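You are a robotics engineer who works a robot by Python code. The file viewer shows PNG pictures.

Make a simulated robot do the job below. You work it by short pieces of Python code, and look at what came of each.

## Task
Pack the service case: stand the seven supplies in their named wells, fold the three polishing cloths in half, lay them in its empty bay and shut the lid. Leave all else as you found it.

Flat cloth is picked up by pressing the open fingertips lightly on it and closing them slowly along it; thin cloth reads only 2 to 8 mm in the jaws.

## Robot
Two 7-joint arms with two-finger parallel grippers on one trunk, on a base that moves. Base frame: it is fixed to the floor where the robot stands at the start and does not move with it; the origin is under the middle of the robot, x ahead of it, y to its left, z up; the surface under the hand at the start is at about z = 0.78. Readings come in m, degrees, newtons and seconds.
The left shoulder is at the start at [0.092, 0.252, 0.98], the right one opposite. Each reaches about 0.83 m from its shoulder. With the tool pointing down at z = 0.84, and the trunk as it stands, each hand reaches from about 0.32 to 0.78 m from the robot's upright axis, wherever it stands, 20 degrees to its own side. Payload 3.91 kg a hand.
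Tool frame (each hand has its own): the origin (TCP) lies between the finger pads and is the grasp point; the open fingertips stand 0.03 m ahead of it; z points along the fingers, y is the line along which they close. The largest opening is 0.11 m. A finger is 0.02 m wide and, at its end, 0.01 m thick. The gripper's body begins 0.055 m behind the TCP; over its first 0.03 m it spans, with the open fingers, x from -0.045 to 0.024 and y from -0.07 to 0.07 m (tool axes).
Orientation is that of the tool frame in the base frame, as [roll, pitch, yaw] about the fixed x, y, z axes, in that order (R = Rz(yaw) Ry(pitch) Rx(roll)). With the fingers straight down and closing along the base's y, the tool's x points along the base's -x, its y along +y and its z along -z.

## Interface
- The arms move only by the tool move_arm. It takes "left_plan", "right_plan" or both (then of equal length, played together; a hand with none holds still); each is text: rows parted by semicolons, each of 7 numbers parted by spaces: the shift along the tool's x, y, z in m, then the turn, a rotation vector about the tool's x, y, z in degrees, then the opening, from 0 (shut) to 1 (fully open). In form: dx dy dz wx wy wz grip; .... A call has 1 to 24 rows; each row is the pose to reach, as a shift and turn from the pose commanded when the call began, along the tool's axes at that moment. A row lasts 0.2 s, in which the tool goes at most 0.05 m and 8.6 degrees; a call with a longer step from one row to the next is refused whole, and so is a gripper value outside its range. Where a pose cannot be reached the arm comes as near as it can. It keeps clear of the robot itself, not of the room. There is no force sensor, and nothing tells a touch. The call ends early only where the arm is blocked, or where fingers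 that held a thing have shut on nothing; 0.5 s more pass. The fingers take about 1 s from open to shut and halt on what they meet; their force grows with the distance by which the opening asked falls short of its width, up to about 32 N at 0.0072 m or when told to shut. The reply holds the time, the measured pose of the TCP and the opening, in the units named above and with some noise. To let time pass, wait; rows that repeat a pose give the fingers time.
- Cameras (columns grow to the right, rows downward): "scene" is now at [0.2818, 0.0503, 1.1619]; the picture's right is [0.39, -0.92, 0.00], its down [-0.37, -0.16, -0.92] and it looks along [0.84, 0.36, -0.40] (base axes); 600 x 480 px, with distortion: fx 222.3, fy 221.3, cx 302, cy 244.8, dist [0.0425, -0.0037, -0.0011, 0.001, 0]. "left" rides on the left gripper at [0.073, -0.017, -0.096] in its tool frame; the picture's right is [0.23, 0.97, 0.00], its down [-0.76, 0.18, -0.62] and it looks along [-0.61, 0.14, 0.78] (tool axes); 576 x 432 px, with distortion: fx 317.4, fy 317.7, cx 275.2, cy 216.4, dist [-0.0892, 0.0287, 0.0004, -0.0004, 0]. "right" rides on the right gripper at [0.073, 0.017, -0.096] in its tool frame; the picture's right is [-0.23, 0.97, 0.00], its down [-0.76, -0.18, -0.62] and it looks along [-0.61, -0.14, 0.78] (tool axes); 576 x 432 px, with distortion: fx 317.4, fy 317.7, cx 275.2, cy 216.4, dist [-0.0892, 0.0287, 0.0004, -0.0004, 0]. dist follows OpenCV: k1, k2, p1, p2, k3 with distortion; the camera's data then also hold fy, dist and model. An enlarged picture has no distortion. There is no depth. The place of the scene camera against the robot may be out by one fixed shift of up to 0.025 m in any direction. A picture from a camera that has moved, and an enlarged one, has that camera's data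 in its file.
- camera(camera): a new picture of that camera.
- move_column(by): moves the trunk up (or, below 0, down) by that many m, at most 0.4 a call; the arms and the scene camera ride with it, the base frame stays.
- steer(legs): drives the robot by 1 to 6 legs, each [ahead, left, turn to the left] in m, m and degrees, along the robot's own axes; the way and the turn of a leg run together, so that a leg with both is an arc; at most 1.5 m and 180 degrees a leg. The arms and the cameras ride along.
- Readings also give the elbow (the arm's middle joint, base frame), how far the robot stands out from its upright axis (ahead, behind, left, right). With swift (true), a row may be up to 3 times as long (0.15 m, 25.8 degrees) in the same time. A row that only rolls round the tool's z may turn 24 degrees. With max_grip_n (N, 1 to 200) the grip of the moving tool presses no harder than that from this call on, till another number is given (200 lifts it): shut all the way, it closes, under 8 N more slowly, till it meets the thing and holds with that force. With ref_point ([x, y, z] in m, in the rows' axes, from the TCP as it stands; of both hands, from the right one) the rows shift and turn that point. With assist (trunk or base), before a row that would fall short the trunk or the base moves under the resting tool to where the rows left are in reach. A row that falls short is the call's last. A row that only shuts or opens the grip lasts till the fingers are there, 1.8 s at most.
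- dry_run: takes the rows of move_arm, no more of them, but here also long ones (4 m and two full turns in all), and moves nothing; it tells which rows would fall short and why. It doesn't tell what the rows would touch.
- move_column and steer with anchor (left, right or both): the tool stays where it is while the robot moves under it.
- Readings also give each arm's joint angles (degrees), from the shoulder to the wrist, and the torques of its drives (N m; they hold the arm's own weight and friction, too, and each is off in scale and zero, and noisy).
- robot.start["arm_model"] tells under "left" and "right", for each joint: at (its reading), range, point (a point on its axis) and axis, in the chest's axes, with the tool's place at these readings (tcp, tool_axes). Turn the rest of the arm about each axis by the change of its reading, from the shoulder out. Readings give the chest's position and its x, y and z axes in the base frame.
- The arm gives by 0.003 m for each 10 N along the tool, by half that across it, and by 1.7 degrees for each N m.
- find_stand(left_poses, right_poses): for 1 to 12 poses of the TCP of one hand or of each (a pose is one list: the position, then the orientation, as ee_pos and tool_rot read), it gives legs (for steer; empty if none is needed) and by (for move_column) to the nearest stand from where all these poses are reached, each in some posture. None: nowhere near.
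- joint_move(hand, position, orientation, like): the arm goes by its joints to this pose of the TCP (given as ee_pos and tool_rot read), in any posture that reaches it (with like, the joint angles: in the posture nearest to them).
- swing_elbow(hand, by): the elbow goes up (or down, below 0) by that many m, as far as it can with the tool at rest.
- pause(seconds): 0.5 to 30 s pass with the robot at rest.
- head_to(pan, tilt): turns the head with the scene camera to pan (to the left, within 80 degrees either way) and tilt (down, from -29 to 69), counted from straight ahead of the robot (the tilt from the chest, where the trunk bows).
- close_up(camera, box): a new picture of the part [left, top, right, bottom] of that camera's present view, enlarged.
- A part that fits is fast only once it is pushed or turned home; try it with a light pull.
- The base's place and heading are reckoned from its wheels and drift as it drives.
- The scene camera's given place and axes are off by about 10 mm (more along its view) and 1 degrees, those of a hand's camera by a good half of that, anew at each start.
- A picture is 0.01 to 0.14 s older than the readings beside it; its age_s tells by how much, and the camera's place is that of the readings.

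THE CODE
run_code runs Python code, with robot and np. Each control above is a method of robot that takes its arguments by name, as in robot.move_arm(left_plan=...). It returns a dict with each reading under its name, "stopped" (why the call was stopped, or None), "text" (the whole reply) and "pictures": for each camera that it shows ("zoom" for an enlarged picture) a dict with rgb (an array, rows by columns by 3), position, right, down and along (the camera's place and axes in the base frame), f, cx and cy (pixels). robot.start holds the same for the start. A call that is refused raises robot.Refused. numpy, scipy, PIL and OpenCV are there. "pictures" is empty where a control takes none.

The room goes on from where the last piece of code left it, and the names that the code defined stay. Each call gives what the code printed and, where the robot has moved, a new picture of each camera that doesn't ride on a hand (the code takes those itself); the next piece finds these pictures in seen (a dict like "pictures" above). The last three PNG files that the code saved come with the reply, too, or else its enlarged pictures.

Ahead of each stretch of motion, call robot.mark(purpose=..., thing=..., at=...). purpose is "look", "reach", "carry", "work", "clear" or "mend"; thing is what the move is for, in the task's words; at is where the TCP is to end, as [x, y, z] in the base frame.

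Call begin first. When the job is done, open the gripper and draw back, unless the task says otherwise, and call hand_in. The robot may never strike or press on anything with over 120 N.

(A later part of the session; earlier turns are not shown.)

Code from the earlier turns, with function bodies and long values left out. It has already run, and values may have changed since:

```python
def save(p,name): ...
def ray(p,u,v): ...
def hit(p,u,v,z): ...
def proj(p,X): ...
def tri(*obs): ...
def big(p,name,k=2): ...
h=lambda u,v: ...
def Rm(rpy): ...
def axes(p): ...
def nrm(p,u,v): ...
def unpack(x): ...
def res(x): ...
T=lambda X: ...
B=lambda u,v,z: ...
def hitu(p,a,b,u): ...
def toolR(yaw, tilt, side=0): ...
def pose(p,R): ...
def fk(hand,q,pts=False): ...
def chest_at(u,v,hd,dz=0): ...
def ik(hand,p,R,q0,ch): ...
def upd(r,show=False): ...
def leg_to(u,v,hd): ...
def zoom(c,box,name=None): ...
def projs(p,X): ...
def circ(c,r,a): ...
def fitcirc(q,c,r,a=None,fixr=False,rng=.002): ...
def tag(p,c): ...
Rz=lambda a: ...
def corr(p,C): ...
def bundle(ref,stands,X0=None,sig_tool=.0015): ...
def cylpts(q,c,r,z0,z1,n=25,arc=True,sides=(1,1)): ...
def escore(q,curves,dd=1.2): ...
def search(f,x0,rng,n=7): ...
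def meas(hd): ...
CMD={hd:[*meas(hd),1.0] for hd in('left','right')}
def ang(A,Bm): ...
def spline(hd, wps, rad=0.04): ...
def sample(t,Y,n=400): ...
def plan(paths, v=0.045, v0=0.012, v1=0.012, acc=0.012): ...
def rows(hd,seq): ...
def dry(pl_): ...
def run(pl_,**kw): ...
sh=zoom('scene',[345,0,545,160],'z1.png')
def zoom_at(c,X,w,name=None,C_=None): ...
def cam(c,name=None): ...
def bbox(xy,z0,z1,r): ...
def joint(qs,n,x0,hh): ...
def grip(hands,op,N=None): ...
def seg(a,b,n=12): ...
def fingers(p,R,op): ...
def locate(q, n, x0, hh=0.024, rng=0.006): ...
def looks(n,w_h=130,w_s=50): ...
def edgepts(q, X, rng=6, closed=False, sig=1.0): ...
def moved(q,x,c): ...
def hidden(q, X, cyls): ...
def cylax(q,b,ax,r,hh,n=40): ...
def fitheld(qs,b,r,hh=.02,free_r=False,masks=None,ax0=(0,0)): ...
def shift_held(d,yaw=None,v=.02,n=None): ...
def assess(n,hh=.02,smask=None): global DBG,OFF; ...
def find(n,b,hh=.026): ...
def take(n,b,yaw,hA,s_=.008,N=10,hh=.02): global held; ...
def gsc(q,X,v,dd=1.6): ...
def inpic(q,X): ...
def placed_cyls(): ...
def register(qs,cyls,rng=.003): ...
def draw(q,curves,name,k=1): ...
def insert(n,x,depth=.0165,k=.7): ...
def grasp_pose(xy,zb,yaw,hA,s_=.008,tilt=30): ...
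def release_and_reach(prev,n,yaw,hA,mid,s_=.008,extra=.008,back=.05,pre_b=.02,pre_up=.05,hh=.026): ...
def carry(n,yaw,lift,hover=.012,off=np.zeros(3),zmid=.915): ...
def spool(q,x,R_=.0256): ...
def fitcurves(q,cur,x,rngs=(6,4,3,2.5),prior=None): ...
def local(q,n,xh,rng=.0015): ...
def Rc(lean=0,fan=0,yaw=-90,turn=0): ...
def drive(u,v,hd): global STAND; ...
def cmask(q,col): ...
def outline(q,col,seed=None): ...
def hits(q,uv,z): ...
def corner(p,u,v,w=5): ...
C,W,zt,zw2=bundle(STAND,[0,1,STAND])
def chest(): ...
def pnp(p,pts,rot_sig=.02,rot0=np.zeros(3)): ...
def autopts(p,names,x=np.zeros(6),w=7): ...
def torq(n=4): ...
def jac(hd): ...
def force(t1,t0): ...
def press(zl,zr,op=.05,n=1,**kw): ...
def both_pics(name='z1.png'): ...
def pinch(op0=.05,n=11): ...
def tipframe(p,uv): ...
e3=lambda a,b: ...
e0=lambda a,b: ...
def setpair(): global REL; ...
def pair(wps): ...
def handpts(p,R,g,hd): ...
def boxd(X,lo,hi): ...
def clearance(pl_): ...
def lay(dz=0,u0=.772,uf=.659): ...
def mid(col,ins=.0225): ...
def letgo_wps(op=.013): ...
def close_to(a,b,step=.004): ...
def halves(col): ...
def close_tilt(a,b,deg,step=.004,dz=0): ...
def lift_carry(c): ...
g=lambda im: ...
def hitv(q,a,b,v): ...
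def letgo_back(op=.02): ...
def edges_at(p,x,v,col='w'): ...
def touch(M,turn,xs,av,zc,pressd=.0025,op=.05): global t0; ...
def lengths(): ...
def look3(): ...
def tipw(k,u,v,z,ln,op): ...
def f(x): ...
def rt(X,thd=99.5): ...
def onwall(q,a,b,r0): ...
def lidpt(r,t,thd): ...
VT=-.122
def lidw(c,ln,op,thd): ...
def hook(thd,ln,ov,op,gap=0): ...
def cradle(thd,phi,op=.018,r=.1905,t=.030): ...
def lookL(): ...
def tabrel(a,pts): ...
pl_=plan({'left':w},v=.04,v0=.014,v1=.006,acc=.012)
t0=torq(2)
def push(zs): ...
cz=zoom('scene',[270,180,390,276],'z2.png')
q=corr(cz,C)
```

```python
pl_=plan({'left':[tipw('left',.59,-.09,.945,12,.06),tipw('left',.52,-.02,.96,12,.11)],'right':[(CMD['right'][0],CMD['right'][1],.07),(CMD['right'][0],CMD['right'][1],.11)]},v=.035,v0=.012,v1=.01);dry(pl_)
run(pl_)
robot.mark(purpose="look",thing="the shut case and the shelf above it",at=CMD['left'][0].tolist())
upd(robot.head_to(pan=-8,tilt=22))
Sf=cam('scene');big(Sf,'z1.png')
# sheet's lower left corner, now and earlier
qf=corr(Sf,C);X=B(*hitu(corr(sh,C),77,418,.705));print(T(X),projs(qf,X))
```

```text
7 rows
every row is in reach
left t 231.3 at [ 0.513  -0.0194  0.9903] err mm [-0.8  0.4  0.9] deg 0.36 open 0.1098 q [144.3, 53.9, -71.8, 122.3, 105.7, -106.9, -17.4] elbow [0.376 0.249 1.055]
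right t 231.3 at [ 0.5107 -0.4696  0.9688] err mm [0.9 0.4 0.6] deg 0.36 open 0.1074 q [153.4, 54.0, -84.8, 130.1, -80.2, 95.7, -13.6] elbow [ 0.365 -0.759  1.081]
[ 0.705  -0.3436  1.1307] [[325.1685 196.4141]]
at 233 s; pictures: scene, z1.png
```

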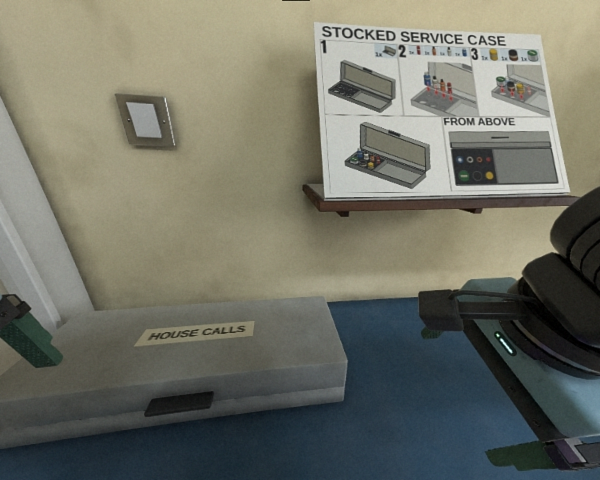

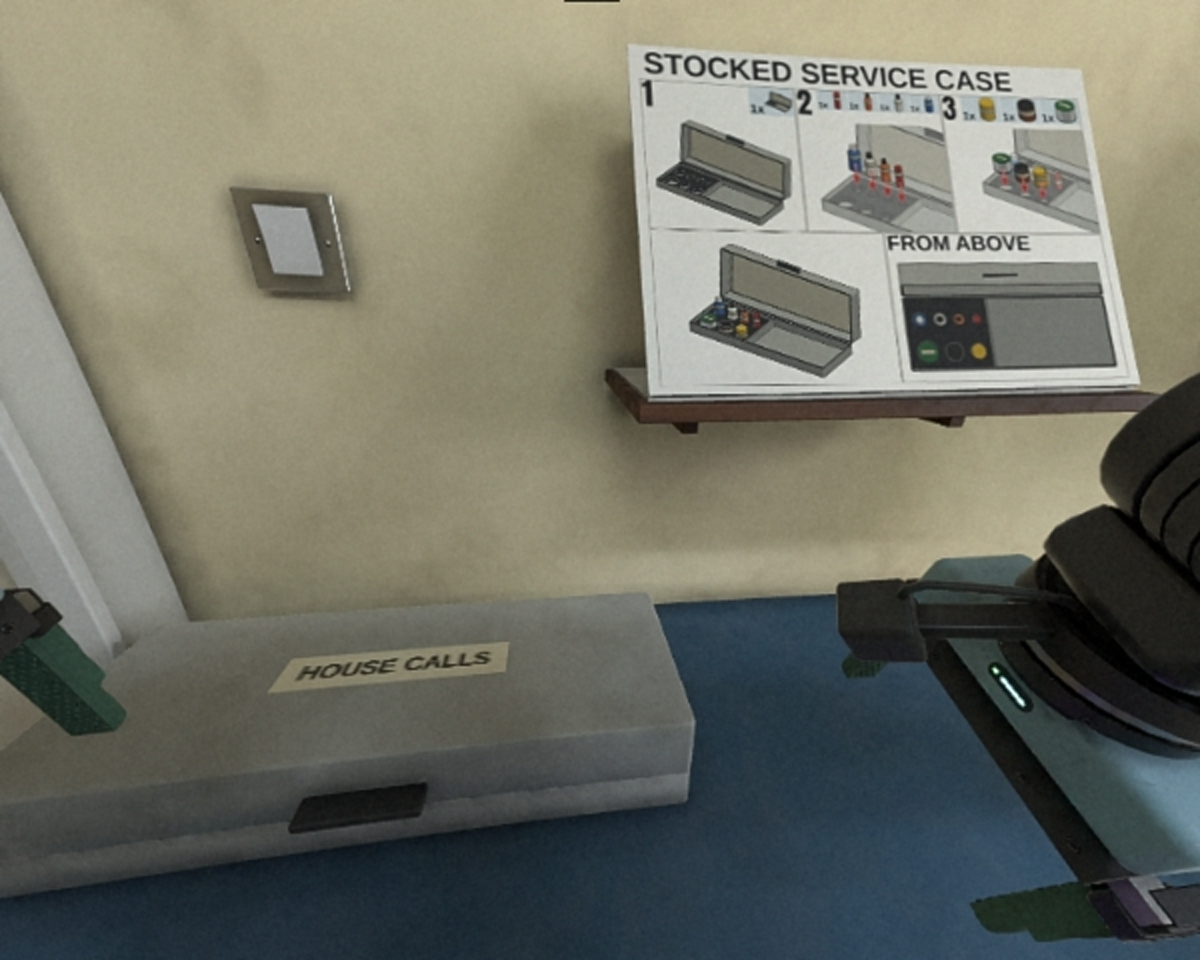

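Request:
hand_in()

```text
Handed in.
```

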